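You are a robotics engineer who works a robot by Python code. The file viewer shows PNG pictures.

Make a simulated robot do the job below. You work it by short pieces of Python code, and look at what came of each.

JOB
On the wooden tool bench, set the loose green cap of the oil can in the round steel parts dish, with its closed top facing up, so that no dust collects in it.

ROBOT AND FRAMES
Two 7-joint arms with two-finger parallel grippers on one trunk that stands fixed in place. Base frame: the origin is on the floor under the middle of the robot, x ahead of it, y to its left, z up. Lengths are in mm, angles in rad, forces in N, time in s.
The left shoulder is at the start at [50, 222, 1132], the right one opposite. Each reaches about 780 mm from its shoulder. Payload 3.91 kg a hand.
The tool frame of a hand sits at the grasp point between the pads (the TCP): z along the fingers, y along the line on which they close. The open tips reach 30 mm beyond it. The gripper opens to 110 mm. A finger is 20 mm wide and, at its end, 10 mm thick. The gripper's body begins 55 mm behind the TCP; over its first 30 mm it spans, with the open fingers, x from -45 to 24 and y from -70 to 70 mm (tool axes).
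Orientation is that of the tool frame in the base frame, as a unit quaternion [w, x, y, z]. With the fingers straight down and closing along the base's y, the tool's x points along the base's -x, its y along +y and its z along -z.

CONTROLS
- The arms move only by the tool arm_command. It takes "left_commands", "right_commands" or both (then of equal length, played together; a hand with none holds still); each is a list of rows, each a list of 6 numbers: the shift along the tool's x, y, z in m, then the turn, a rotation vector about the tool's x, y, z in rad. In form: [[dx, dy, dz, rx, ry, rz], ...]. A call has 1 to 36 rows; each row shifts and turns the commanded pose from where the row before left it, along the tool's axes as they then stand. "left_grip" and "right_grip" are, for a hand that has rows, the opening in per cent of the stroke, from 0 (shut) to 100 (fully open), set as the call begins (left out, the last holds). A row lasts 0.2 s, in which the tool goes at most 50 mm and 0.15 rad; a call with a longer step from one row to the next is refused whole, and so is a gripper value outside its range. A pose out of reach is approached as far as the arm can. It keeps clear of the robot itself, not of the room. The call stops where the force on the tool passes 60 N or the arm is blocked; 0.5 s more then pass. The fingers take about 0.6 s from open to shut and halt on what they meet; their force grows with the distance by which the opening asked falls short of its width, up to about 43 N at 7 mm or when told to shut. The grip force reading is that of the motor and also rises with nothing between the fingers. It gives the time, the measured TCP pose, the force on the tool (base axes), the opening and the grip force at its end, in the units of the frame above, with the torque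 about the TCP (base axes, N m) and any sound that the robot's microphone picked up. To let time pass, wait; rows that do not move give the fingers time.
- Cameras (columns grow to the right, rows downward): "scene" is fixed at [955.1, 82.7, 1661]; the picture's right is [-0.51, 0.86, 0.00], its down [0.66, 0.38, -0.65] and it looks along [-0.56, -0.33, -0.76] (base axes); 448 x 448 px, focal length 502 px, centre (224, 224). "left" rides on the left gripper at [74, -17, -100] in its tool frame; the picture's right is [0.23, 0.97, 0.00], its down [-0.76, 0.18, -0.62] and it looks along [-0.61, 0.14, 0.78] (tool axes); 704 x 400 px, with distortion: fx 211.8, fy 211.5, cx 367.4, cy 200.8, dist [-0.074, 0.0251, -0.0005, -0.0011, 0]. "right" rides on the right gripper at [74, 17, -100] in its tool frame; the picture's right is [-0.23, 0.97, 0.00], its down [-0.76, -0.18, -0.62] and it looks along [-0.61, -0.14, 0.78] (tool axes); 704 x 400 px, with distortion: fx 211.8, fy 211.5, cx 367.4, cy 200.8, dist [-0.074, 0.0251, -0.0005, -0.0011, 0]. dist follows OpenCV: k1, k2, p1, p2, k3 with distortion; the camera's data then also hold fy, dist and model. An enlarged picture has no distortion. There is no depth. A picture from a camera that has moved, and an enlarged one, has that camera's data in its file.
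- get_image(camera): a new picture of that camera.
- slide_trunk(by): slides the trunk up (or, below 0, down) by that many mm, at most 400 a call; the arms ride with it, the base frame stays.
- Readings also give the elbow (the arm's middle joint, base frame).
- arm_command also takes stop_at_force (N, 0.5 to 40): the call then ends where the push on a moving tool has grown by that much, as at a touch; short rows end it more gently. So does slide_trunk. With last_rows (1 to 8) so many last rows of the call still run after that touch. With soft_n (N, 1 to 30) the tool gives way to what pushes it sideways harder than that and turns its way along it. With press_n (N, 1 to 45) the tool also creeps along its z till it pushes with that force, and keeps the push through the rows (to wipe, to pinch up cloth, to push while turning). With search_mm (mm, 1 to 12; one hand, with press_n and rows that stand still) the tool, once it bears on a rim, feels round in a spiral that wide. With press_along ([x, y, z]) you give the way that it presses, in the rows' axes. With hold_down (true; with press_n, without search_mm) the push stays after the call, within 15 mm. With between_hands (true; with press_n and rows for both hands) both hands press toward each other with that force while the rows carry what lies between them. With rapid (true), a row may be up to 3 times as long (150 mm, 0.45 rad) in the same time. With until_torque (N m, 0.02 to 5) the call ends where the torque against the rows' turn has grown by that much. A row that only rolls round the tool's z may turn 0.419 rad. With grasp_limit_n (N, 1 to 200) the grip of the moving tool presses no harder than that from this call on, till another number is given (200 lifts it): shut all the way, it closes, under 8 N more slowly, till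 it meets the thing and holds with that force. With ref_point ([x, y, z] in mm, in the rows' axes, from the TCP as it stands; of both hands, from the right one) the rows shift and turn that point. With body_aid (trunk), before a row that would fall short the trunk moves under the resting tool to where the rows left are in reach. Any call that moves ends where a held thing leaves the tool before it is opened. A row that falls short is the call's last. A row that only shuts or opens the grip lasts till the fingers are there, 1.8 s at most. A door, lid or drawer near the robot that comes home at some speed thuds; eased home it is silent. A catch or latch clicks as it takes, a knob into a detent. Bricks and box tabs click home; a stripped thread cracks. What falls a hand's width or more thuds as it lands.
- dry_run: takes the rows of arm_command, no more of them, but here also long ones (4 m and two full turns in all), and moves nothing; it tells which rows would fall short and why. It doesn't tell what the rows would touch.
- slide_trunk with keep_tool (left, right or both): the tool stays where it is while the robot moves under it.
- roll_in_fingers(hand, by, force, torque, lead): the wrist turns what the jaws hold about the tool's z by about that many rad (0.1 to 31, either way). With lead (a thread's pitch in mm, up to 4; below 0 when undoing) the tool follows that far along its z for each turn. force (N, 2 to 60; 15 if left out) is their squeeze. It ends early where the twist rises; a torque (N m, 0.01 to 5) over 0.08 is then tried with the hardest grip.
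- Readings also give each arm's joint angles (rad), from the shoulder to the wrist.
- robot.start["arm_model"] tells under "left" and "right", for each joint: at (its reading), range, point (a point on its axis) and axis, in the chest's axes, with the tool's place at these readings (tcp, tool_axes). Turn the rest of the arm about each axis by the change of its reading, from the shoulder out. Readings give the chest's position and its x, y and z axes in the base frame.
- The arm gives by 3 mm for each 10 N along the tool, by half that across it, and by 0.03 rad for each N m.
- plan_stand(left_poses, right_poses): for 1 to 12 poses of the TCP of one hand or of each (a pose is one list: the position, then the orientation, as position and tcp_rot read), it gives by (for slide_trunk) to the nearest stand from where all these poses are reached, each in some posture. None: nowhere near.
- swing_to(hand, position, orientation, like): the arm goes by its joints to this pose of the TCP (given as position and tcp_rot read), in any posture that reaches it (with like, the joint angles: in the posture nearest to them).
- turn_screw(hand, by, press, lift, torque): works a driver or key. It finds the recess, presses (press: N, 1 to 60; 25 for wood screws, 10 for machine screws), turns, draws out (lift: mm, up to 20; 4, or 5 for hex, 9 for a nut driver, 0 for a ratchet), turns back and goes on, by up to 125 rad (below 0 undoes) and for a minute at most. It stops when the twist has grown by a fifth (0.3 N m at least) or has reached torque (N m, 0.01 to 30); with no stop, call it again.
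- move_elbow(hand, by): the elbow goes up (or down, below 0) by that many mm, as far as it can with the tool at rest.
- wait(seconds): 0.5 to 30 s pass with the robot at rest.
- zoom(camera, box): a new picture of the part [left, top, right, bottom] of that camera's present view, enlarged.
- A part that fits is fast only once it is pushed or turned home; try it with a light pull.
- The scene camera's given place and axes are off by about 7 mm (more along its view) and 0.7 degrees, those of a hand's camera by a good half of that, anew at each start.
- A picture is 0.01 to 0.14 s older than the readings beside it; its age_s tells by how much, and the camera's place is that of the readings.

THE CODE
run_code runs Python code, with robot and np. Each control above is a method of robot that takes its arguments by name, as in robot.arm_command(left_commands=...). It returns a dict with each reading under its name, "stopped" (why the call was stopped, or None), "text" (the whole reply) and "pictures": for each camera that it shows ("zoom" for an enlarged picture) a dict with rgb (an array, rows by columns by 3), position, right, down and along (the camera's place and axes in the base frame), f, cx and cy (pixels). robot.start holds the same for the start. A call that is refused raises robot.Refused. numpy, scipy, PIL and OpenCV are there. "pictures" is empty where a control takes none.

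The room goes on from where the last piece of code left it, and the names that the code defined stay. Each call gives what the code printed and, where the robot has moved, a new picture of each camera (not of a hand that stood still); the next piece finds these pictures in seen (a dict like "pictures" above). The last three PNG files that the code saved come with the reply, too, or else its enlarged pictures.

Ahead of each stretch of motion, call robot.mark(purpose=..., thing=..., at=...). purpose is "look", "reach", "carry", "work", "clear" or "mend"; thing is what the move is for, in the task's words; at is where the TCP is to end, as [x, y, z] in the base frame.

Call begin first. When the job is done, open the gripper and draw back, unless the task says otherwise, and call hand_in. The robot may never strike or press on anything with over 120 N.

Request:
begin()

```text
The code runs in /workdir/runs/start0.
time: 0.0
left_position: [427.7, 76.7, 1100.7]
left_tcp_rot: [0.0, 0.0, 1.0, 0.001]
left_contact_force: [0.2, 0.3, 0.8]
left_torque: [0.02, 0.0, 0.02]
left_grip_width: 109.8
left_gripper_force: 0.2
left_joint angles: [1.847, 0.44, -1.407, 1.613, -1.3, 1.834, -1.911]
left_elbow: [316.6, 331.1, 1210.7]
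right_position: [343.1, -315.7, 1119.9]
right_tcp_rot: [0.001, 0.001, 1.0, 0.0]
right_contact_force: [-0.9, 0.0, -0.5]
right_torque: [0.03, 0.03, 0.0]
right_grip_width: 109.9
right_gripper_force: 0.1
right_joint angles: [1.962, 1.227, -1.391, 1.981, -1.204, 2.011, -2.293]
right_elbow: [158.5, -496.6, 1180.7]
trunk travel left (down, up): [-374.0, 108.0]
chest position: [0.1, 0.6, 1132.7]
chest axes: [[1.0, 0.0, 0.0], [0.0, 1.0, 0.0], [0.0, 0.0, 1.0]]
at 0 s; pictures: scene, right, left
```

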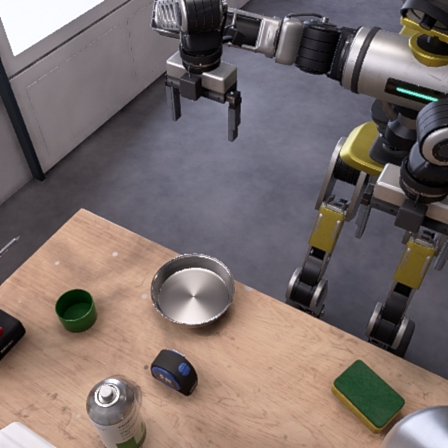

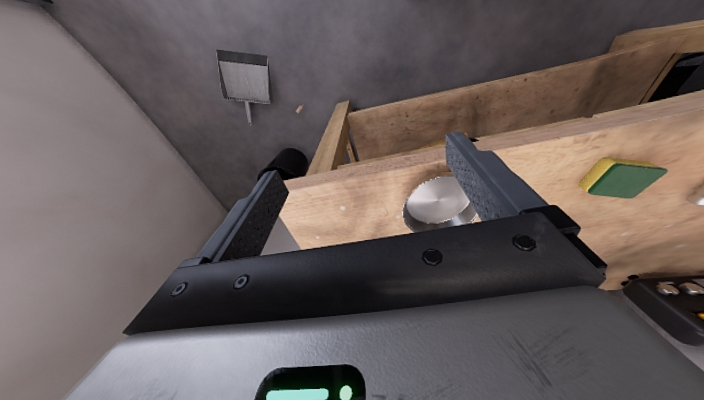

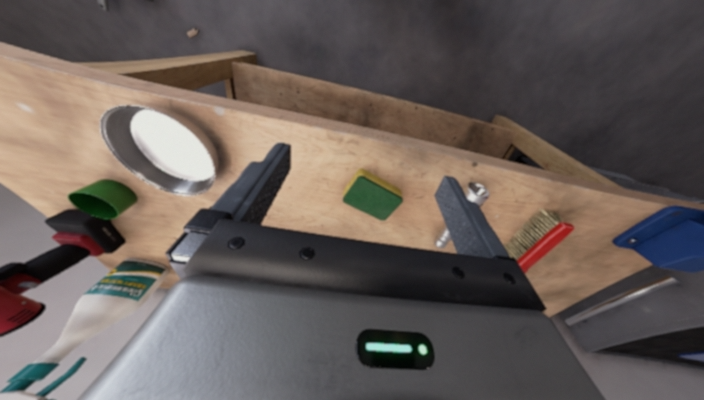

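```python
import numpy as np, cv2
from PIL import Image
S=robot.start
print(S.keys())
for k,p in S['pictures'].items():
    print(k,{a:b for a,b in p.items() if a!='rgb'})
print(S['arm_model'])
z1=robot.zoom(camera='scene',box=[36,270,116,350])['pictures']['zoom']
z2=robot.zoom(camera='scene',box=[136,234,248,346])['pictures']['zoom']
print({a:b for a,b in z1.items() if a!='rgb'},z1['rgb'].shape)
Image.fromarray(z1['rgb']).save('a.png');Image.fromarray(z2['rgb']).save('b.png')
Image.fromarray(S['pictures']['scene']['rgb']).resize((1120,1120),Image.LANCZOS).save('c.png')
```

```text
dict_keys(['stopped', 'text', 'time', 'left_position', 'left_tcp_rot', 'left_contact_force', 'left_torque', 'left_grip_width', 'left_gripper_force', 'left_joint angles', 'left_elbow', 'right_position', 'right_tcp_rot', 'right_contact_force', 'right_torque', 'right_grip_width', 'right_gripper_force', 'right_joint angles', 'right_elbow', 'trunk travel left (down, up)', 'chest position', 'chest axes', 'pictures', 'arm_model'])
scene {'position': array([ 955.1,   82.7, 1661. ]), 'right': array([-0.5051,  0.8631,  0.    ]), 'down': array([ 0.6563,  0.384 , -0.6495]), 'along': array([-0.5605, -0.328 , -0.7604]), 'f': 501.7, 'cx': 224.0, 'cy': 224.0, 'age_s': 0.041}
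right {'position': array([ 269.1, -296.6, 1219.6]), 'right': array([ 2.279e-01,  9.737e-01, -9.000e-04]), 'down': array([ 0.7614, -0.1777,  0.6235]), 'along': array([ 0.6069, -0.1427, -0.7819]), 'f': 211.8, 'cx': 367.4, 'cy': 200.8, 'fy': 211.5, 'dist': array([-0.074 ,  0.0251, -0.0005, -0.0011,  0.    ]), 'model': 'radial', 'age_s': 0.022}
left {'position': array([ 353.7,   59.6, 1201.4]), 'right': array([-2.294e-01,  9.733e-01, -2.000e-04]), 'down': array([0.7613, 0.1795, 0.6231]), 'along': array([ 0.6065,  0.1428, -0.7821]), 'f': 211.8, 'cx': 367.4, 'cy': 200.8, 'fy': 211.5, 'dist': array([-0.074 ,  0.0251, -0.0005, -0.0011,  0.    ]), 'model': 'radial', 'age_s': 0.021}
{'left': {'at': [1.84656, 0.43947, -1.40726, 1.61216, -1.30097, 1.83382, -1.91131], 'range': [[-1.15192, 2.96706], [-0.40143, 2.56563], [-2.56563, 2.56563], [0.03491, 2.51327], [-2.86234, 2.86234], [-2.00713, 2.00713], [-3.00197, 3.00197]], 'point': [[50.0, 157.8, 0.0], [50.0, 222.2, 0.0], [127.7, 260.2, 22.0], [316.3, 331.0, 78.7], [363.8, 254.9, 107.9], [427.2, 76.8, 158.9], [427.2, 76.7, 103.9]], 'axis': [[0.0, -1.0, 0.0], [-0.2723, 0.0, 0.9622], [-0.8708, -0.4255, -0.2464], [0.3353, -0.1473, -0.9305], [-0.3234, 0.9097, -0.2606], [0.9422, 0.3349, 0.0], [-0.0002, 0.0005, 1.0]], 'slides': [False, False, False, False, False, False, False], 'tcp': [427.2, 76.7, -31.1], 'tool_axes': [[-1.0, -0.001, -0.0002], [-0.001, 1.0, -0.0005], [0.0002, -0.0005, -1.0]]}, 'right': {'at': [1.96192, 1.22697, -1.39015, 1.98008, -1.20428, 2.00992, -2.29319], 'range': [[-1.15192, 2.96706], [-0.40143, 2.56563], [-2.56563, 2.56563], [0.03491, 2.51327], [-2.86234, 2.86234], [-2.00713, 2.00713], [-3.00197, 3.00197]], 'point': [[50.0, -157.8, 0.0], [50.0, -222.2, 0.0], [77.8, -306.3, 11.5], [158.5, -495.8, 48.6], [225.6, -447.9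, 94.3], [342.9, -314.9, 177.6], [342.9, -314.9, 122.6]], 'axis': [[0.0, -1.0, 0.0], [0.3813, 0.0, -0.9245], [0.3116, -0.9415, 0.1285], [-0.5314, -0.0605, 0.8449], [0.5986, 0.6789, 0.4251], [-0.75, 0.6614, -0.0001], [0.0001, -0.0001, -1.0]], 'slides': [False, False, False, False, False, False, False], 'tcp': [342.9, -314.9, -12.4], 'tool_axes': [[-1.0, 0.0002, -0.0001], [0.0002, 1.0, -0.0001], [0.0001, -0.0001, -1.0]]}}
{'position': array([ 955.1,   82.7, 1661. ]), 'right': array([-0.5051,  0.8631,  0.    ]), 'down': array([ 0.6563,  0.384 , -0.6495]), 'along': array([-0.5605, -0.328 , -0.7604]), 'f': 2809.3, 'cx': 1052.8, 'cy': -257.6, 'age_s': 0.041} (448, 448, 3)
at 0 s; pictures: a.png, b.png, c.png
```

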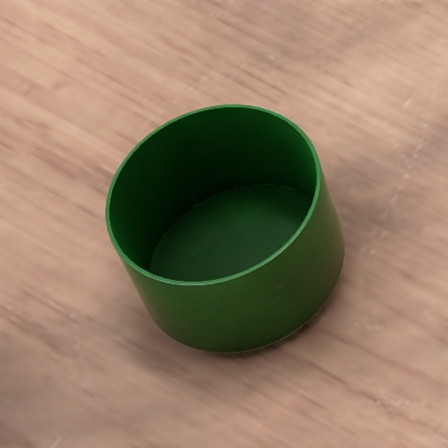

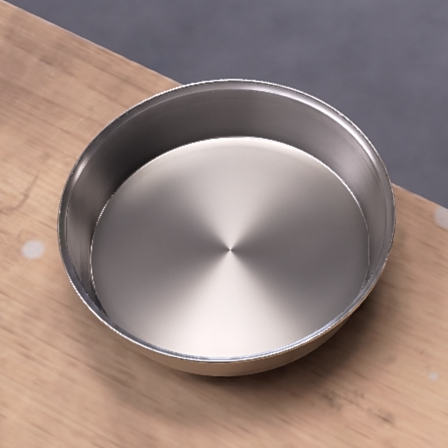

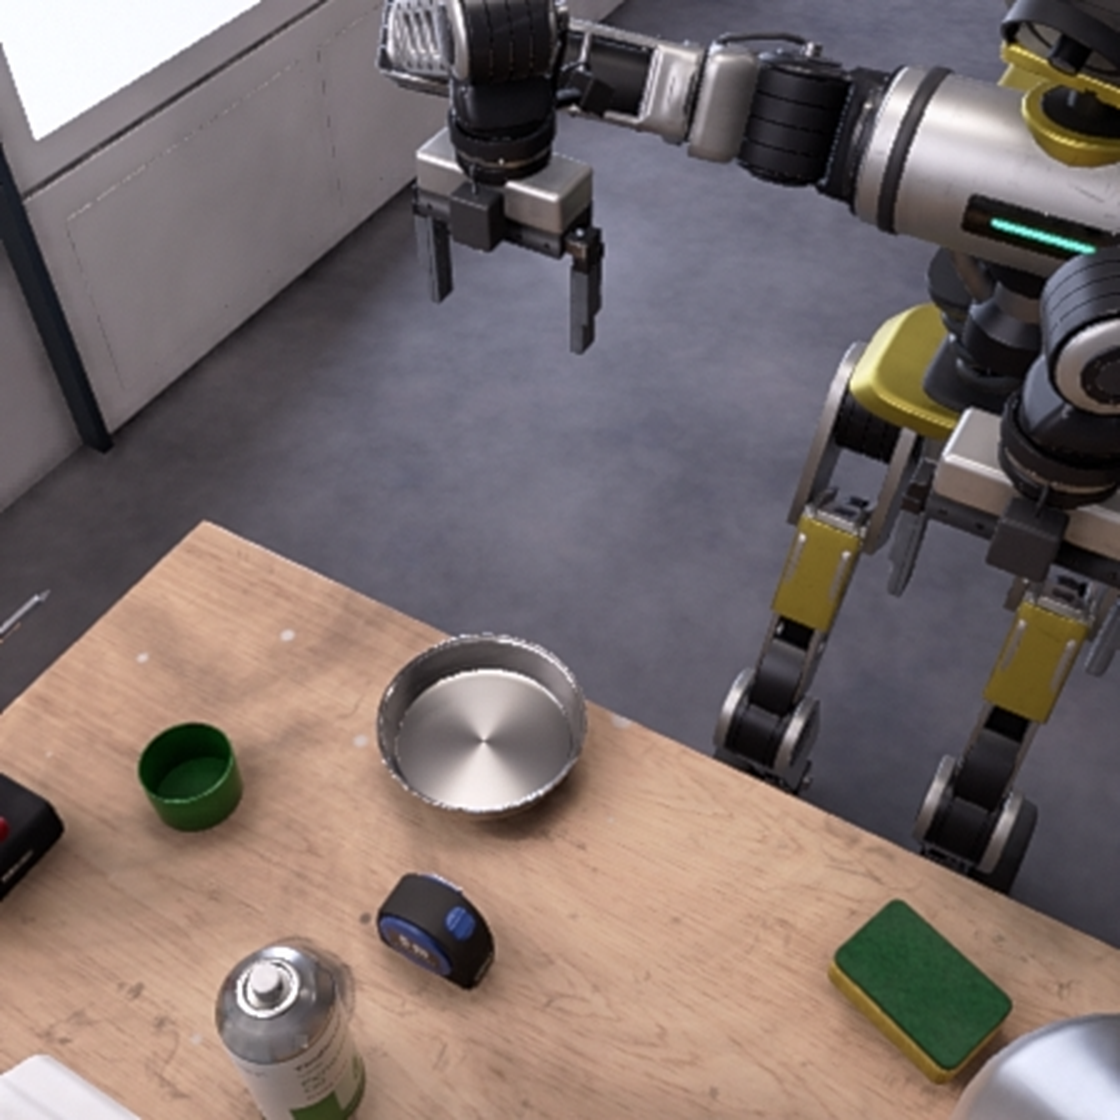

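```python
zl=robot.zoom(camera='left',box=[40,80,240,280])['pictures']['zoom']
zr=robot.zoom(camera='right',box=[385,150,485,250])['pictures']['zoom']
zl2=robot.zoom(camera='left',box=[0,170,230,400])['pictures']['zoom']
for z in (zl,zr,zl2): print({a:b for a,b in z.items() if a!='rgb'},z['rgb'].shape)
def sv(z,n,s=2):
    im=Image.fromarray(z['rgb']); im.resize((im.width*s,im.height*s),Image.LANCZOS).save(n)
sv(zl,'a.png');sv(zr,'b.png');sv(zl2,'c.png')
```

```text
{'position': array([ 353.7,   59.6, 1201.4]), 'right': array([-2.294e-01,  9.733e-01, -2.000e-04]), 'down': array([0.7613, 0.1795, 0.6231]), 'along': array([ 0.6065,  0.1428, -0.7821]), 'f': 398.2, 'cx': 789.2, 'cy': 239.1, 'age_s': 0.021} (397, 704, 3)
{'position': array([ 269.1, -296.6, 1219.6]), 'right': array([ 2.279e-01,  9.737e-01, -9.000e-04]), 'down': array([ 0.7614, -0.1777,  0.6235]), 'along': array([ 0.6069, -0.1427, -0.7819]), 'f': 817.4, 'cx': 84.7, 'cy': 201.4, 'age_s': 0.022} (397, 704, 3)
{'position': array([ 353.7,   59.6, 1201.4]), 'right': array([-2.294e-01,  9.733e-01, -2.000e-04]), 'down': array([0.7613, 0.1795, 0.6231]), 'along': array([ 0.6065,  0.1428, -0.7821]), 'f': 345.4, 'cx': 764.2, 'cy': 52.6, 'age_s': 0.021} (397, 704, 3)
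at 0 s; pictures: a.png, b.png, c.png
```

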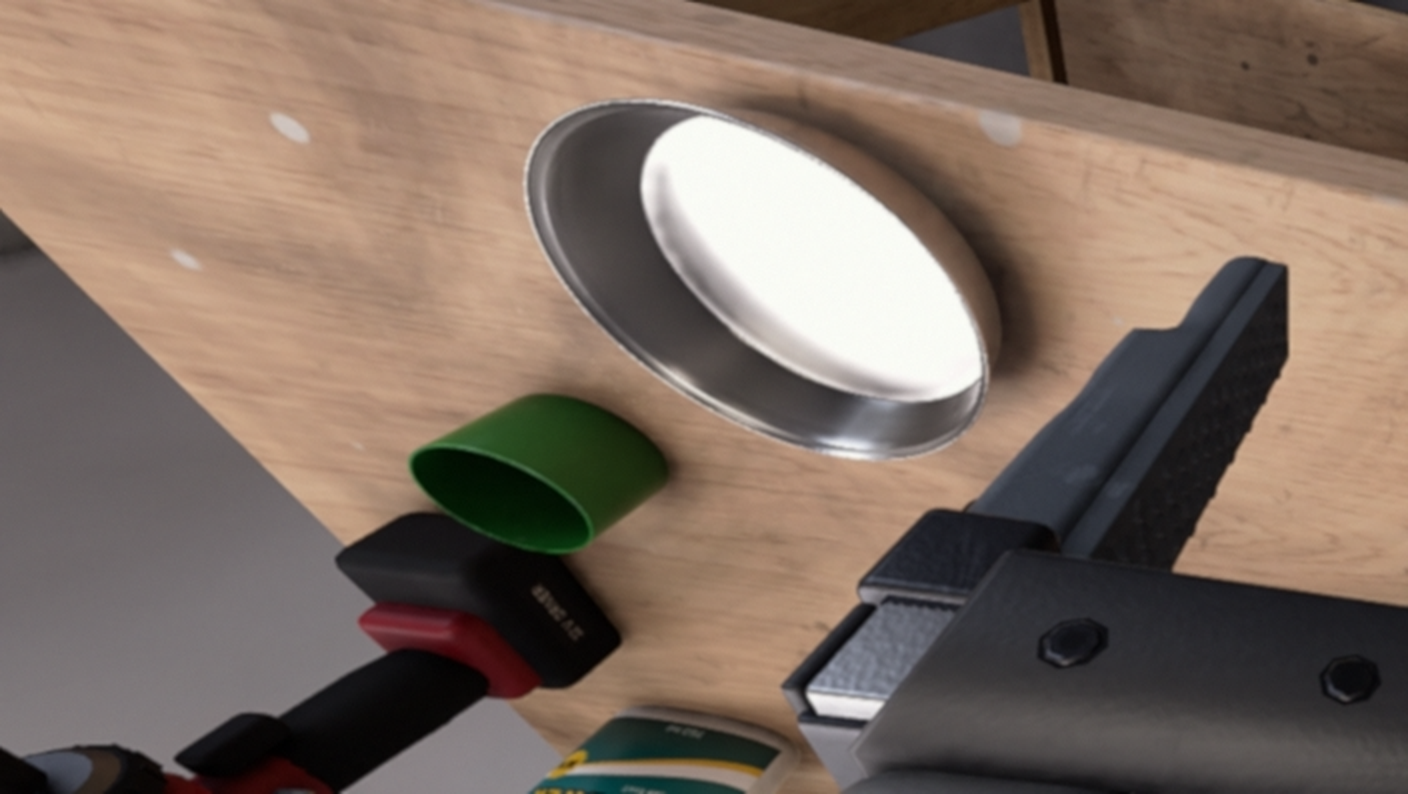

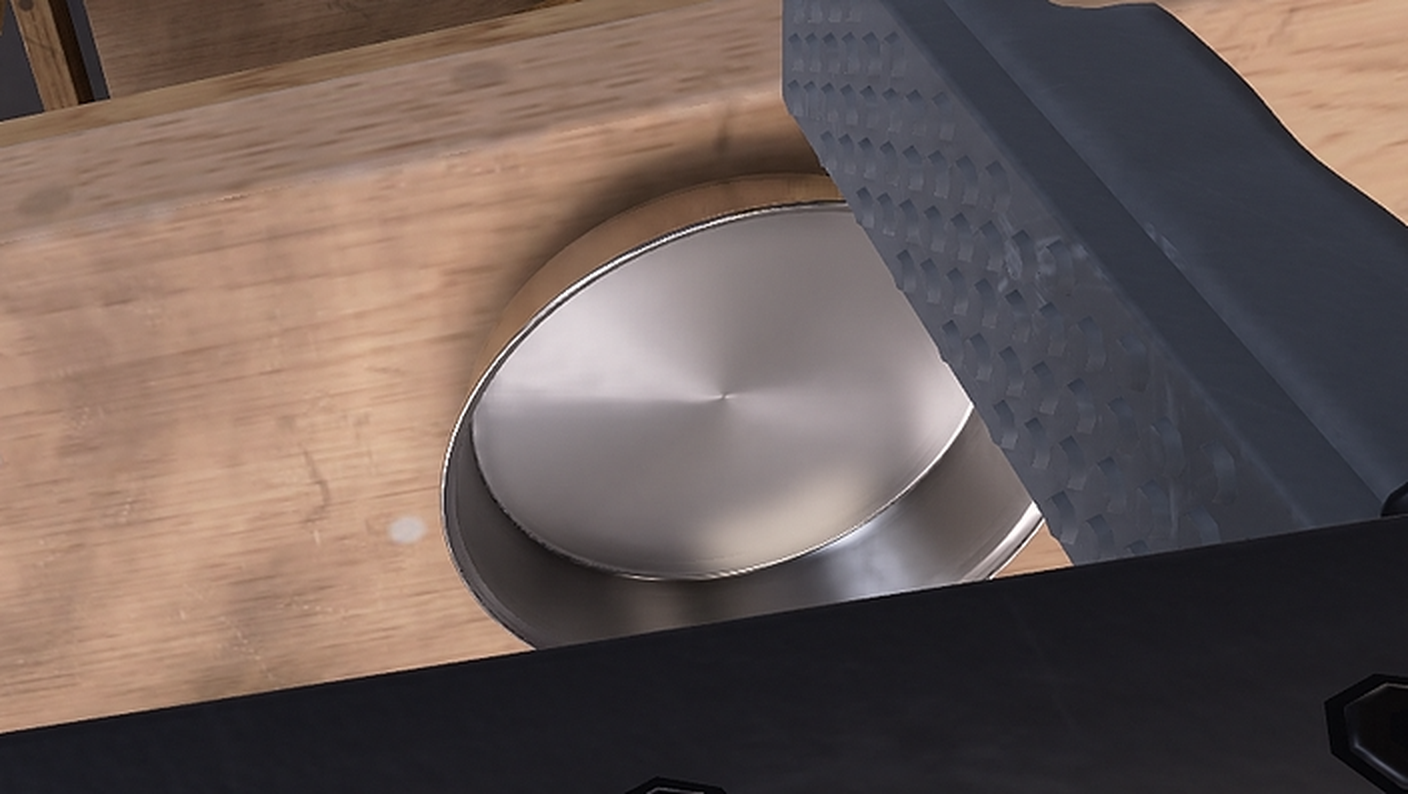

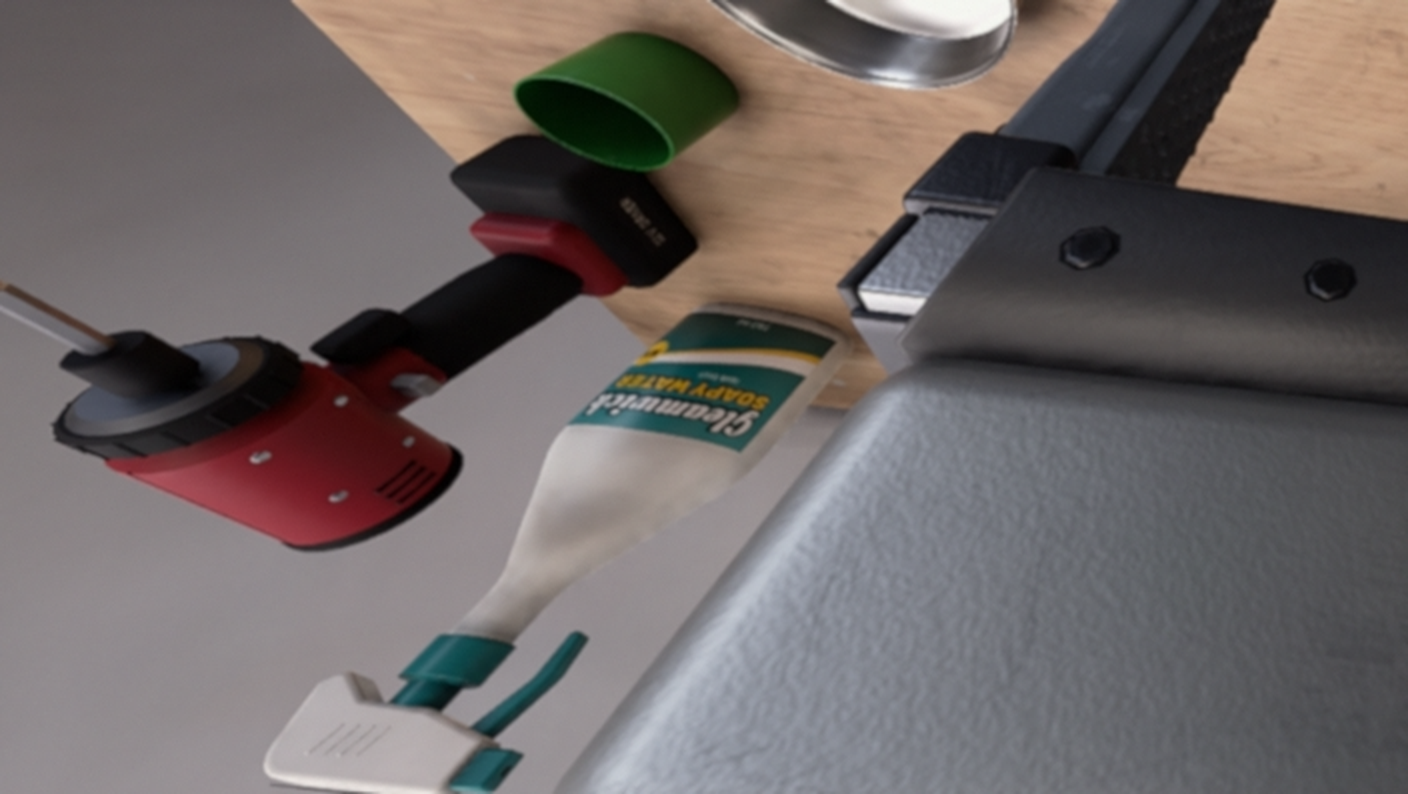

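```python
from scipy.optimize import least_squares
from scipy.spatial.transform import Rotation as Rot
def ray(p,u,v):
    if 'dist' in p and p.get('dist') is not None:
        K=np.array([[p['f'],0,p['cx']],[0,p.get('fy',p['f']),p['cy']],[0,0,1]])
        x,y=cv2.undistortPointsIter(np.array([[[u,v]]],float),K,np.array(p['dist']),None,None,(3,100,1e-9))[0,0]
    else:
        x=(u-p['cx'])/p['f'];y=(v-p['cy'])/p['f']
    d=p['along']+x*p['right']+y*p['down']
    return np.array(p['position']),d/np.linalg.norm(d)
def proj(p,X):
    X=np.atleast_2d(X)-p['position']
    c=np.stack([X@p['right'],X@p['down'],X@p['along']],1)
    if 'dist' in p and p.get('dist') is not None:
        K=np.array([[p['f'],0,p['cx']],[0,p.get('fy',p['f']),p['cy']],[0,0,1]])
        return cv2.projectPoints(c,np.zeros(3),np.zeros(3),K,np.array(p['dist']))[0][:,0]
    return np.stack([c[:,0]/c[:,2]*p['f']+p['cx'],c[:,1]/c[:,2]*p['f']+p['cy']],1)
def tri(*rs):
    A=np.zeros((3,3));b=np.zeros(3)
    for o,d in rs:
        M=np.eye(3)-np.outer(d,d);A+=M;b+=M@o
    X=np.linalg.solve(A,b)
    return X.round(1),[round(float(np.linalg.norm(np.cross(X-o,d))),1) for o,d in rs]
def onz(p,u,v,z):
    o,d=ray(p,u,v);return o+d*(z-o[2])/d[2]
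sc=S['pictures']['scene'];L0=S['pictures']['left'];R0=S['pictures']['right']
print('A',tri(ray(sc,115,254),ray(zl,144.5,63.5)),tri(ray(sc,115,254),ray(zl,144.5,63.5),ray(R0,343.5,209)))
print('B',tri(ray(sc,56.8,263.2),ray(zl,92.5,129.5)))
print('C',tri(ray(z2,33,249),ray(zr,203,264.5)))
print('D',tri(ray(z2,443,215),ray(zl,500,63.5)))
print('dish',tri(ray(z2,231,249),ray(zr,362,198.5)))
print('cap rim',tri(ray(z1,213,195),ray(zl,251,250)))
print('corner',tri(ray(sc,82,208),ray(R0,284,191)))
```

```text
A (array([ 550.6, -401.6,  877.6]), [1.5, 1.5]) (array([ 549.7, -409.8,  872.3]), [5.9, 3.5, 5.7])
B (array([ 624.8, -484.5,  877.6]), [1.5, 1.5])
C (array([ 598.9, -300.5,  870.9]), [3.8, 3.8])
D (array([ 489. , -140.5,  874.4]), [0.9, 0.9])
dish (array([ 559.5, -214.5,  884.2]), [1.9, 1.9])
cap rim (array([ 695.4, -365.4,  922.5]), [0.6, 0.6])
corner (array([ 484.4, -536.4,  863.2]), [8.9, 8.9])
at 0 s; pictures: none, as the robot has not moved
```

```python
z3=robot.zoom(camera='scene',box=[155,50,255,150])['pictures']['zoom']
z4=robot.zoom(camera='scene',box=[338,165,448,275])['pictures']['zoom']
z5=robot.zoom(camera='scene',box=[0,200,160,360])['pictures']['zoom']
sv(z3,'a.png');sv(z4,'b.png');sv(z5,'c.png')
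```

```text
at 0 s; pictures: a.png, b.png, c.png
```

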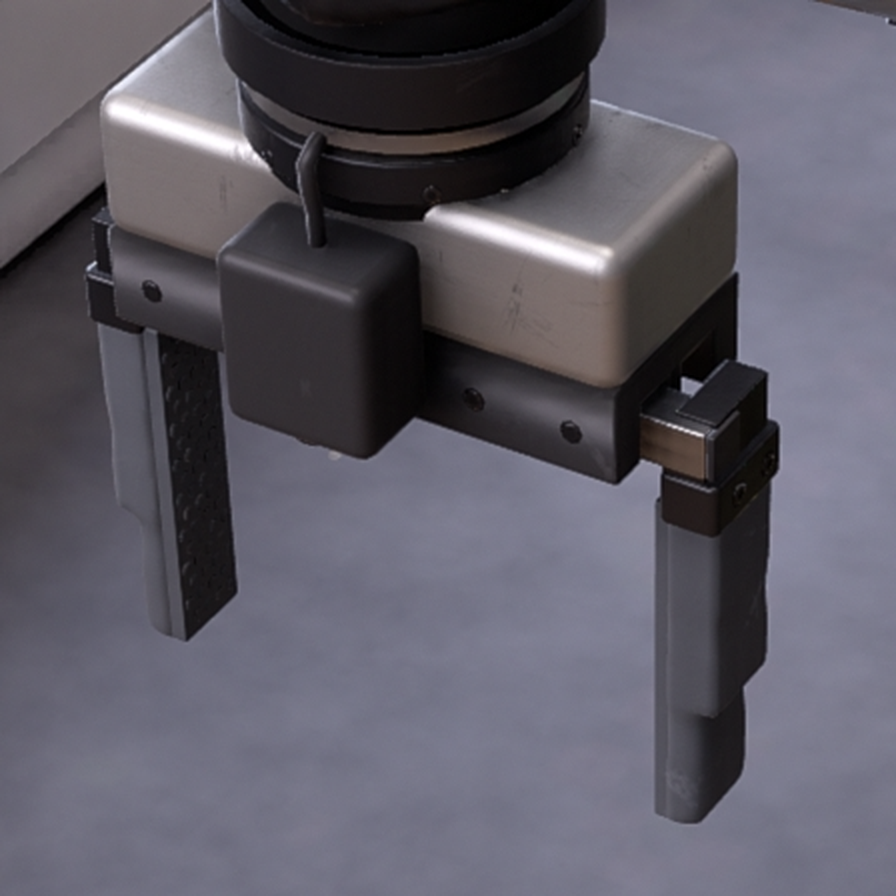

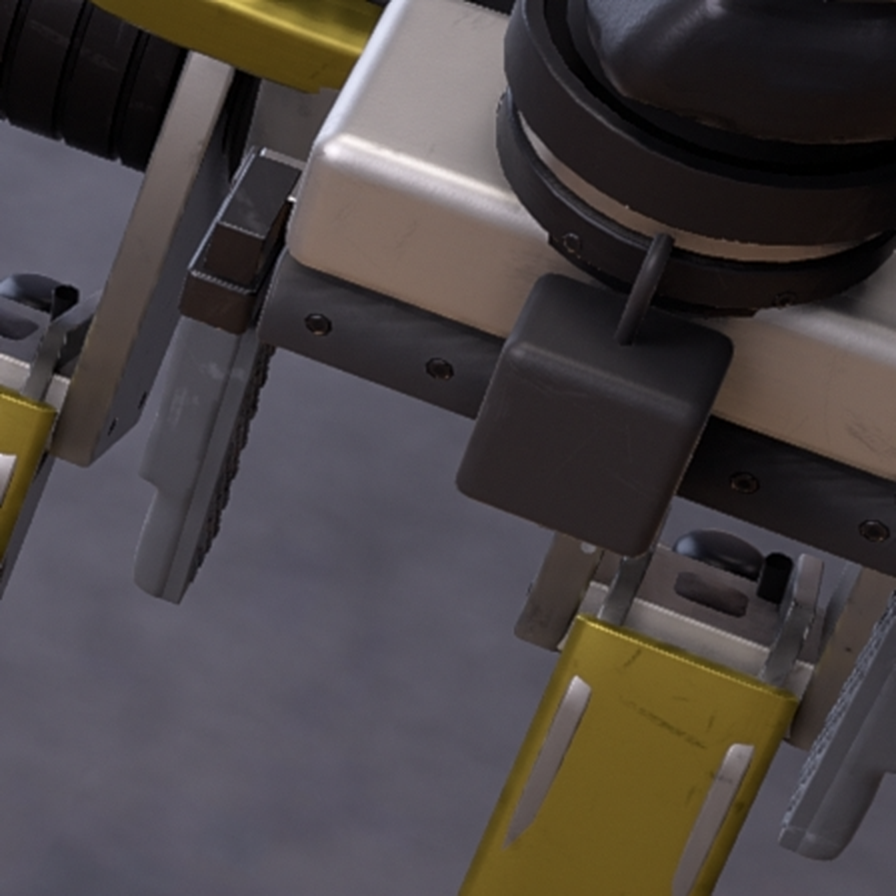

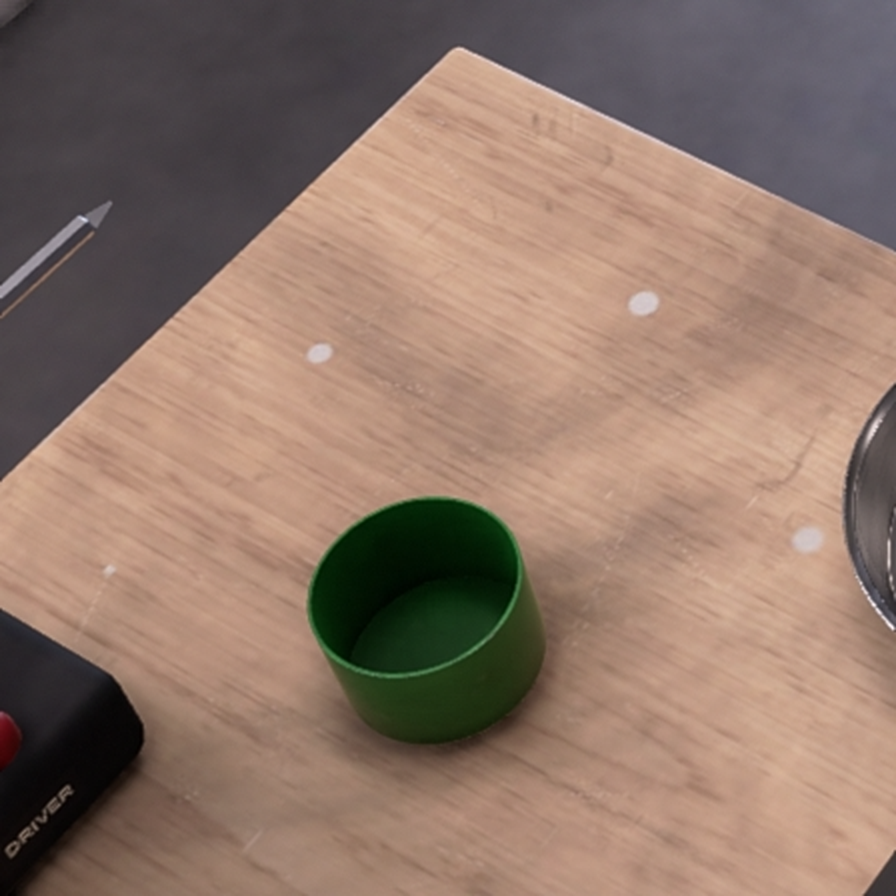

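```python
zr2=robot.zoom(camera='right',box=[230,110,510,268])['pictures']['zoom']
zl3=robot.zoom(camera='left',box=[225,110,505,268])['pictures']['zoom']
zl4=robot.zoom(camera='left',box=[0,0,704,400])['pictures']['zoom']
sv(zr2,'a.png');sv(zl3,'b.png');sv(zl4,'c.png')
```

```text
at 0 s; pictures: a.png, b.png, c.png
```

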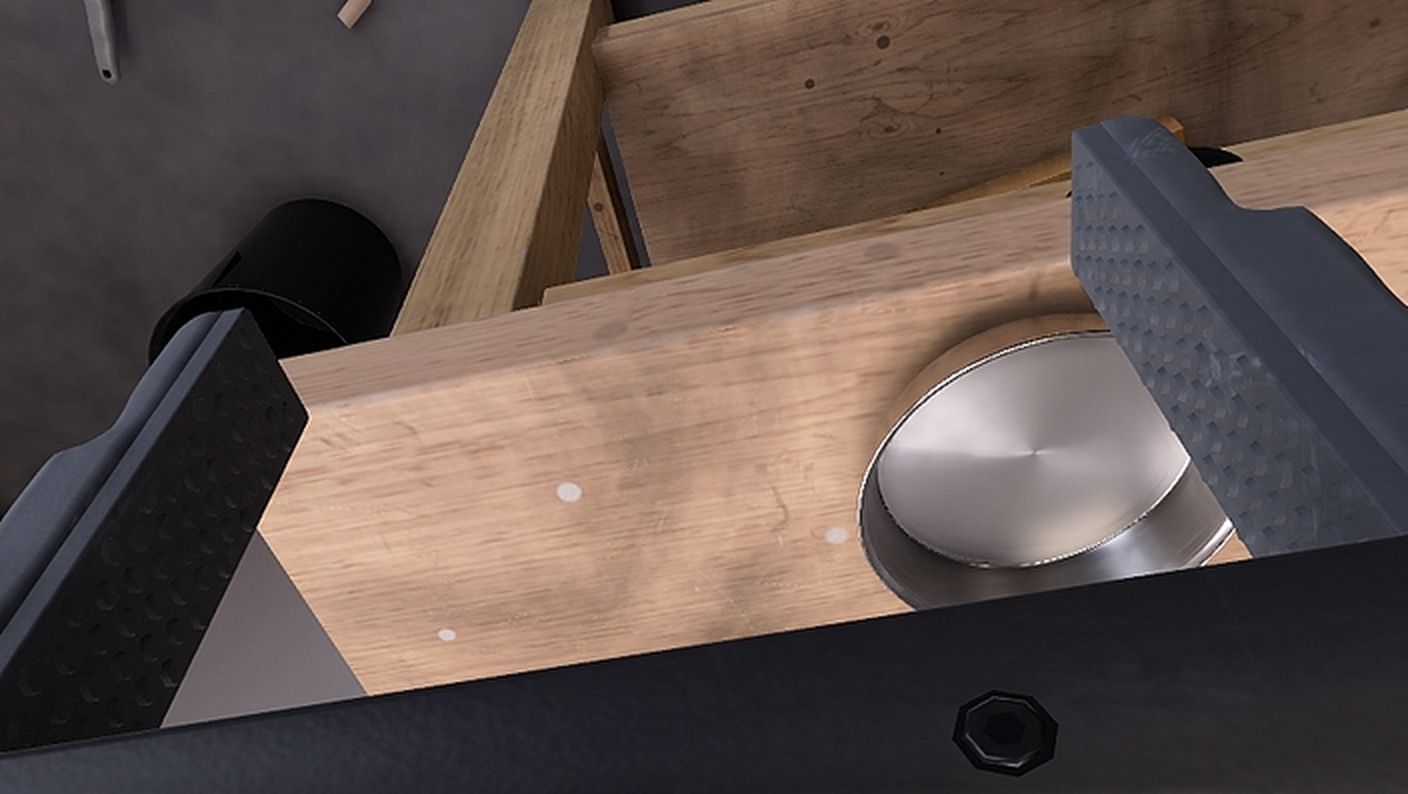

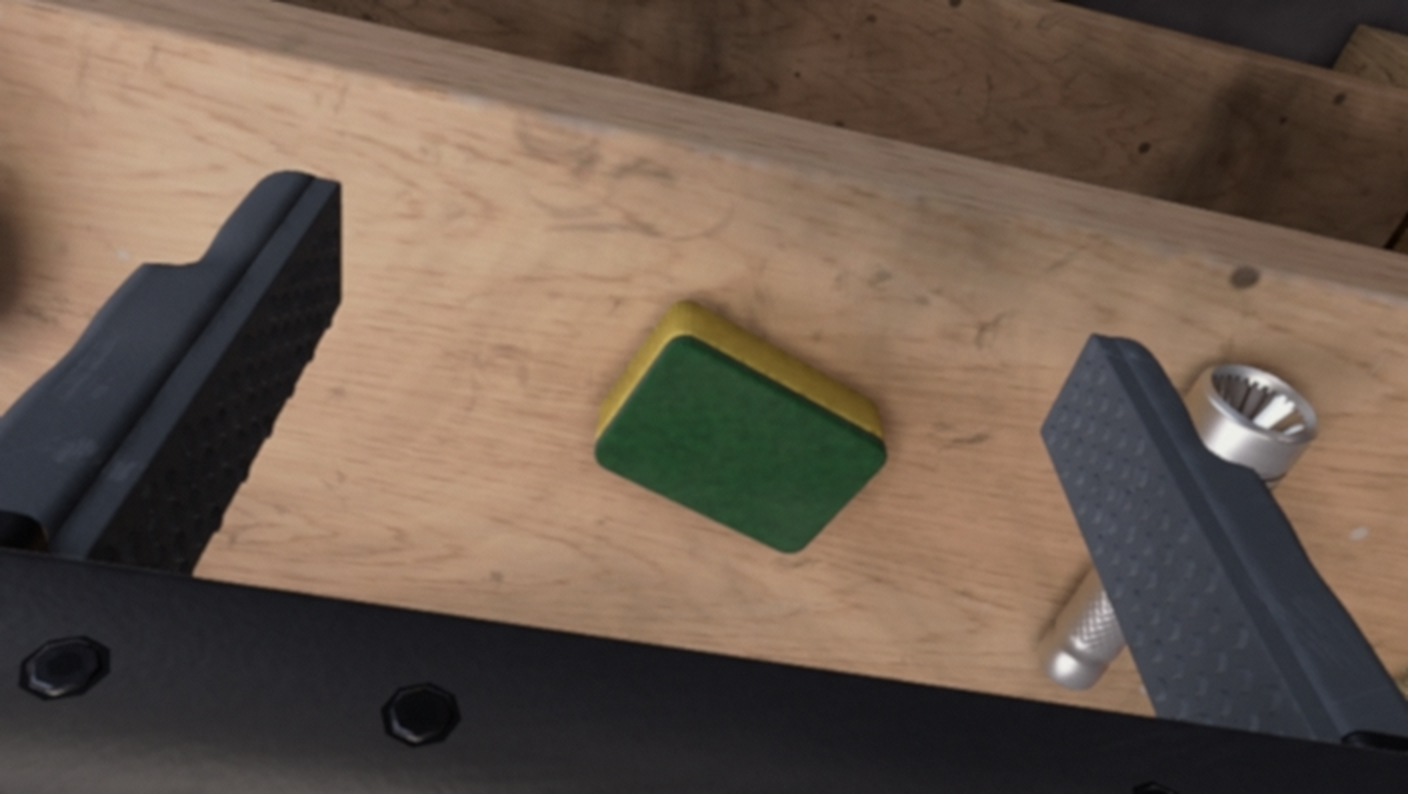

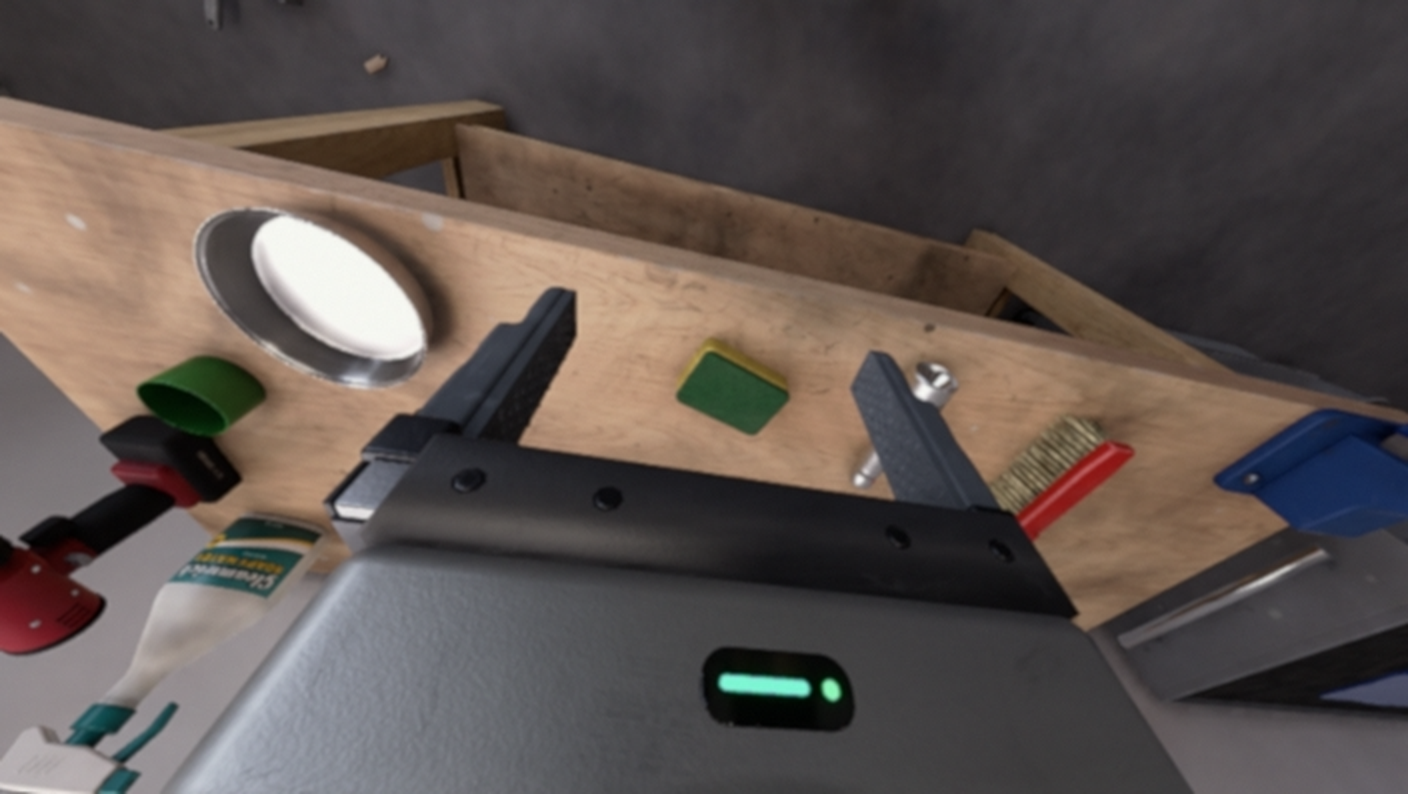

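```python
def q2R(q): return Rot.from_quat([q[1],q[2],q[3],q[0]]).as_matrix()
def R2q(R):
    q=Rot.from_matrix(R).as_quat();return [float(q[3]),float(q[0]),float(q[1]),float(q[2])]
def pose(r,h): return np.array(r[h+'_position'],float),q2R(r[h+'_tcp_rot'])
def corr(p,c):
    M=np.stack([p['right'],p['down'],p['along']],1)
    M2=M@Rot.from_rotvec(c[3:6]).as_matrix()
    q=dict(p);q['position']=p['position']+M@c[:3];q['right'],q['down'],q['along']=M2.T
    return q
PR0=pose(S,'right');PL0=pose(S,'left')
# finger obs: (cam,pic,(u,v) at 2x, hand pose, sx, sy)
fo=[('s',z3,(187,641),PR0,-1,-1),('s',z3,(238,594),PR0,1,-1),('s',z3,(655,815),PR0,-1,1),
    ('s',z4,(179,604),PL0,-1,-1),('s',z4,(780,848),PL0,-1,1),
    ('r',zr2,(246,307),PR0,1,-1),('r',zr2,(309,415),PR0,-1,-1),('r',zr2,(1073,131),PR0,1,1),('r',zr2,(1071,263),PR0,-1,1),
    ('l',zl3,(341,182),PL0,1,-1),('l',zl3,(342,299),PL0,-1,-1),('l',zl3,(1092,333),PL0,1,1),('l',zl3,(1041,431),PL0,-1,1)]
po={'A':[('s',z5,(643,303)),('l',zl,(289,127)),('r',zr2,(569,492))],
    'B':[('s',z5,(319,353)),('l',zl,(185,259)),('r',zr2,(447,635))],
    'C':[('s',z5,(808,540)),('r',zr2,(836,536))],
    'D':[('s',z2,(888,432)),('l',zl,(1000,127))],
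    'E':[('s',z5,(109,570)),('l',zl,(357,446))],
    'dish':[('s',z2,(462,498)),('r',zr,(724,397))]}
names=list(po)
ci={'s':0,'l':6,'r':12}
def res(x):
    r=[]
    for k,i in ci.items():
        s=1 if k=='s' else .6
        r+=list(x[i:i+3]/(np.array([4,4,7])*s))+list(x[i+3:i+6]/(0.008*s))
    w,t,g,zb=x[18:22]
    r+=[(w-10)/1,(t-30)/.7,(g-55)/.5]
    for k,p,uv,(P,R),sx,sy in fo:
        X=P+R@np.array([sx*w,sy*g,t]);q=corr(p,x[ci[k]:ci[k]+6])
        d=np.linalg.norm(X-q['position'])
        r+=list((proj(q,X)[0]-np.array(uv)/2)/(0.5*p['f']/d))
    for j,n in enumerate(names):
        X=x[22+3*j:25+3*j]
        if n!='dish': r.append((X[2]-zb)/.2)
        for k,p,uv in po[n]:
            q=corr(p,x[ci[k]:ci[k]+6])
            r+=list((proj(q,X)[0]-np.array(uv)/2)/(2.5 if n=='D' else 1.))
    return np.array(r)
x0=np.r_[np.zeros(18),10,30,55,875,np.concatenate([tri(*[ray(p,uv[0]/2,uv[1]/2) for k,p,uv in po[n]])[0] for n in names])]
so=least_squares(res,x0,x_scale='jac');x=so.x
np.set_printoptions(precision=3,suppress=True,linewidth=150)
print(so.cost,x[:18].reshape(3,6),x[18:22],x[22:].reshape(-1,3),sep='\n');print(so.fun.round(1))
print(np.sqrt(np.diag(np.linalg.inv(so.jac.T@so.jac)))[18:])
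CS,CL,CR=x[0:6],x[6:12],x[12:18];ZB=x[21]
def circfit(obs,x0,zfix=None):
    def f(c):
        z=c[3] if zfix is None else zfix
        return [np.linalg.norm(onz(p,u,v,z)[:2]-c[:2])-c[2] for p,pts in obs for u,v in pts]
    s=least_squares(f,x0);return s.x.round(1),np.abs(s.fun).max().round(2)
h2=lambda a:np.array(a)/2
rimS=[(107,212),(120,168),(165,124),(232,104),(285,117),(315,152),(321,182),(305,226),(262,267),(195,286),(150,278),(118,250)]
rimL=h2([(411,463),(440,446),(500,455),(560,486),(592,528),(555,553),(500,542),(440,506)])
print('cap rim',circfit([(corr(z1,CS),rimS),(corr(zl,CL),rimL)],[695,-365,33,920]))
print('cap base',circfit([(corr(z1,CS),[(170,333),(225,352),(280,339),(320,309),(342,270)]),(corr(zl,CL),h2([(545,394),(600,406),(650,440),(668,468)]))],[695,-365,33,875],ZB))
drS=[(57,225),(75,163),(140,102),(235,78),(320,100),(378,155),(396,215),(372,290),(300,347),(215,364),(130,342),(75,288)]
drL=h2([(524,190),(550,125),(630,98),(740,120),(850,180),(950,275),(990,375),(960,438),(880,460),(760,430),(640,362),(555,270)])
drR=h2([(440,490),(470,395),(560,297),(700,225),(830,200),(470,590),(525,645),(1020,550)])
print('dish rim',circfit([(corr(z2,CS),drS),(corr(zl,CL),drL),(corr(zr,CR),drR)],[560,-214,75,915]))
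print('dish floor',circfit([(corr(z2,CS),[(91,255),(110,200),(170,151),(240,137),(310,155),(358,205),(369,250)]),(corr(zr,CR),h2([(473,430),(500,505),(580,563),(680,579),(800,555),(900,495),(965,420)]))],[560,-214,65,880]))
print('bit',tri(ray(corr(z5,CS),0,154),ray(corr(zl2,CL),20,155)))
for z in (1040,1060,1080,1100): print(z,onz(corr(z5,CS),55,101,z),onz(corr(z5,CS),0,154,z),onz(corr(zl2,CL),0,146,z),onz(corr(zl2,CL),50,173,z))
print('can top',[onz(corr(sc,CS),106,392,z) for z in (1050,1080)],'can base',onz(corr(sc,CS),125,432,ZB))
print('tape',onz(corr(sc,CS),187,395,ZB),onz(corr(sc,CS),152,373,ZB))
print('drill base',onz(corr(z5,CS),72,375,ZB),onz(corr(zl,CL),311,322,ZB))
```

```text
14.747287620662284
[[ 0.633  1.814 -9.486  0.01  -0.001  0.01 ]
 [-0.602 -1.02  -5.05  -0.    -0.006  0.006]
 [ 2.496  2.451  8.672  0.001  0.005 -0.   ]]
[  9.502  30.033  56.004 879.285]
[[ 544.258 -409.726  879.288]
 [ 618.263 -494.337  879.294]
 [ 596.073 -300.548  879.281]
 [ 485.034 -143.349  879.269]
 [ 719.775 -493.21   879.292]
 [ 556.843 -216.208  891.676]]
[ 0.2  0.5 -1.4  1.3 -0.1  1.2 -0.3 -0.4 -1.2 -0.1 -1.2  1.3  1.   1.   2.1  0.3  1.  -0.1 -0.5  0.   2.   0.1  0.2 -0.2 -0.5  0.4 -0.7  0.3  1.5
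 -0.4 -0.6  0.5  0.1 -0.1 -0.1 -0.3 -0.1  0.   0.5  0.2 -0.6 -0.1 -0.3  0.1  0.6 -0.1  0.2  0.   0.1 -0.3  0.3  0.1 -0.3  0.1  0.   0.   0.2 -0.
 -0.1 -0.1 -0.1 -0.  -0.2 -0.1  0.3 -0.1 -0.1  0.6 -0.1 -0.9  0.7  0.   0.1  0.4 -0.3 -0.2 -0.3 -0.   0.3 -0.2]
[0.166 0.666 0.209 1.397 0.799 1.125 1.396 0.868 1.374 1.406 0.924 0.991 1.404 1.282 1.102 1.407 0.906 1.547 1.412 0.802 0.756 1.423]
cap rim (array([ 690.9, -372.9,   32.7,  924.7]), np.float64(2.01))
cap base (array([ 691.1, -373.7,   29.5,  875. ]), np.float64(1.39))
dish rim (array([ 557.1, -216.1,   75.2,  920.5]), np.float64(2.01))
dish floor (array([ 557.4, -216.3,   63.2,  891.8]), np.float64(0.63))
bit (array([ 716.8, -472.4, 1036.5]), [3.6, 3.6])
1040 [ 677.001 -466.542 1040.   ] [ 720.911 -465.14  1040.   ] [ 701.146 -473.382 1040.   ] [ 739.543 -474.016 1040.   ]
1060 [ 686.069 -448.885 1060.   ] [ 728.578 -447.527 1060.   ] [ 658.509 -408.847 1060.   ] [ 692.243 -409.404 1060.   ]
1080 [ 695.137 -431.227 1080.   ] [ 736.245 -429.914 1080.   ] [ 615.872 -344.312 1080.   ] [ 644.944 -344.792 1080.   ]
1100 [ 704.204 -413.569 1100.   ] [ 743.912 -412.301 1100.   ] [ 573.234 -279.777 1100.   ] [ 597.644 -280.18  1100.   ]
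can top [array([ 815.392, -174.424, 1050.   ]), array([ 822.485, -161.711, 1080.   ])] can base [ 810.229 -181.572  879.285]
tape [ 714.162 -130.469  879.285] [ 711.586 -200.998  879.285]
drill base [ 762.559 -435.571  879.285] [ 866.036 -440.505  879.285]
at 0 s; pictures: none, as the robot has not moved
```

```python
AM=S['arm_model'];CH=np.array(S['chest position'])
def fk(h,q,full=False):
    m=AM[h];R=np.eye(3);t=np.zeros(3);pts=[]
    for i in range(7):
        a=np.array(m['axis'][i]);p=np.array(m['point'][i])
        pts.append(R@p+t+CH)
        Ri=cv2.Rodrigues(a/np.linalg.norm(a)*(q[i]-m['at'][i]))[0]
        t=t+R@(p-Ri@p);R=R@Ri
    P=R@np.array(m['tcp'])+t+CH;Rt=R@np.array(m['tool_axes']).T
    return (P,Rt,pts) if full else (P,Rt)
def rv(R): return Rot.from_matrix(R).as_rotvec()
def ik(h,P,R,q0,w=1.0):
    rg=np.array(AM[h]['range']);mid=rg.mean(1);hw=(rg[:,1]-rg[:,0])/2
    def f(q):
        p,r=fk(h,q);return np.r_[p-P,300*rv(r@R.T),w*(q-q0),3*((q-mid)/hw)**5]
    s=least_squares(f,np.clip(q0,rg[:,0]+.02,rg[:,1]-.02),bounds=(rg[:,0]+.01,rg[:,1]-.01))
    return s.x,np.linalg.norm(s.fun[:6])
D=np.radians
Rz=lambda a:Rot.from_euler('z',a,degrees=True).as_matrix()
Ry=lambda a:Rot.from_euler('y',a,degrees=True).as_matrix()
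Rx=lambda a:Rot.from_euler('x',a,degrees=True).as_matrix()
RD=np.diag([-1.,1,-1])
def tilt(az,th): return Rz(az)@Ry(-th)@RD
CAP=np.array([691,-373,ZB]);DISH=np.array([557,-216,892.]);H=45.
qR0=np.array(S['right_joint angles']);qL0=np.array(S['left_joint angles'])
for az in (-5,-20,-35):
  for th in (35,40,45):
    R=tilt(az,th);P=CAP+Rz(az)@np.array([-6,0,35])
    q,e=ik('right',P,R,qR0);print('R',az,th,q.round(2),round(e,1),fk('right',q,True)[2][3].round())
for az in (-30,-45,-60,-75):
  for th in (35,40,45):
    R=tilt(az,th);P=DISH+Rz(az)@np.array([-6,0,35])
    q,e=ik('left',P,R,qL0);print('L',az,th,q.round(2),round(e,1),fk('left',q,True)[2][3].round(), robot.plan_stand(left_poses=[list(map(float,P))+R2q(R)])['text'][:150])
```

```text
R -5 35 [ 1.51  0.68 -1.7   0.86 -1.71  0.83 -2.78] 0.1 [ 293. -394. 1114.]
R -5 40 [ 1.51  0.73 -1.74  0.97 -1.8   0.72 -2.66] 0.1 [ 283. -407. 1115.]
R -5 45 [ 1.51  0.78 -1.77  1.05 -1.92  0.63 -2.53] 0.0 [ 275. -416. 1114.]
R -20 35 [ 1.52  0.63 -1.72  0.87 -1.9   0.92 -2.39] 0.0 [ 302. -381. 1116.]
R -20 40 [ 1.51  0.67 -1.74  0.97 -2.03  0.86 -2.25] 0.0 [ 294. -392. 1115.]
R -20 45 [ 1.5   0.71 -1.76  1.06 -2.17  0.81 -2.11] 0.0 [ 288. -401. 1113.]
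R -35 35 [ 1.52  0.53 -1.74  0.78 -1.99  1.04 -2.1 ] 0.0 [ 316. -356. 1116.]
R -35 40 [ 1.52  0.57 -1.78  0.88 -2.1   1.   -1.97] 0.0 [ 311. -366. 1116.]
R -35 45 [ 1.53  0.59 -1.83  0.97 -2.22  0.98 -1.83] 0.0 [ 307. -372. 1117.]
L -30 35 [ 1.49 -0.38 -1.66  0.75 -1.98  0.99 -2.39] 0.2 [ 318.   93. 1109.] by: None
L -30 40 [ 1.49 -0.33 -1.69  0.87 -2.09  0.94 -2.26] 0.1 [ 324.  108. 1107.] by: 0.0
L -30 45 [ 1.49 -0.29 -1.73  0.96 -2.21  0.89 -2.13] 0.1 [ 328.  119. 1106.] by: 0.0
L -45 35 [ 1.5  -0.32 -1.67  0.77 -1.79  0.89 -2.75] 0.2 [ 326.  110. 1111.] by: None
L -45 40 [ 1.5  -0.26 -1.71  0.89 -1.87  0.8  -2.62] 0.1 [ 332.  127. 1111.] by: 0.0
L -45 45 [ 1.5  -0.21 -1.75  0.98 -1.99  0.71 -2.49] 0.1 [ 336.  140. 1110.] by: 0.0
L -60 35 [ 1.55 -0.24 -1.76  0.88 -1.57  0.79 -2.99] 20.0 [ 334.  133. 1124.] by: None
L -60 40 [ 1.55 -0.21 -1.79  0.91 -1.57  0.69 -2.99] 12.5 [ 337.  142. 1121.] by: 0.0
L -60 45 [ 1.54 -0.18 -1.81  0.95 -1.58  0.58 -2.99] 5.7 [ 339.  151. 1118.] by: 0.0
L -75 35 [ 1.62 -0.15 -1.87  1.11 -1.57  0.66 -2.99] 70.0 [ 341.  159. 1141.] by: None
L -75 40 [ 1.62 -0.13 -1.9   1.13 -1.57  0.55 -2.99] 64.3 [ 343.  166. 1140.] by: None
L -75 45 [ 1.61 -0.11 -1.92  1.15 -1.57  0.44 -2.99] 59.1 [ 344.  173. 1138.] by: None
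at 0 s; pictures: scene
```

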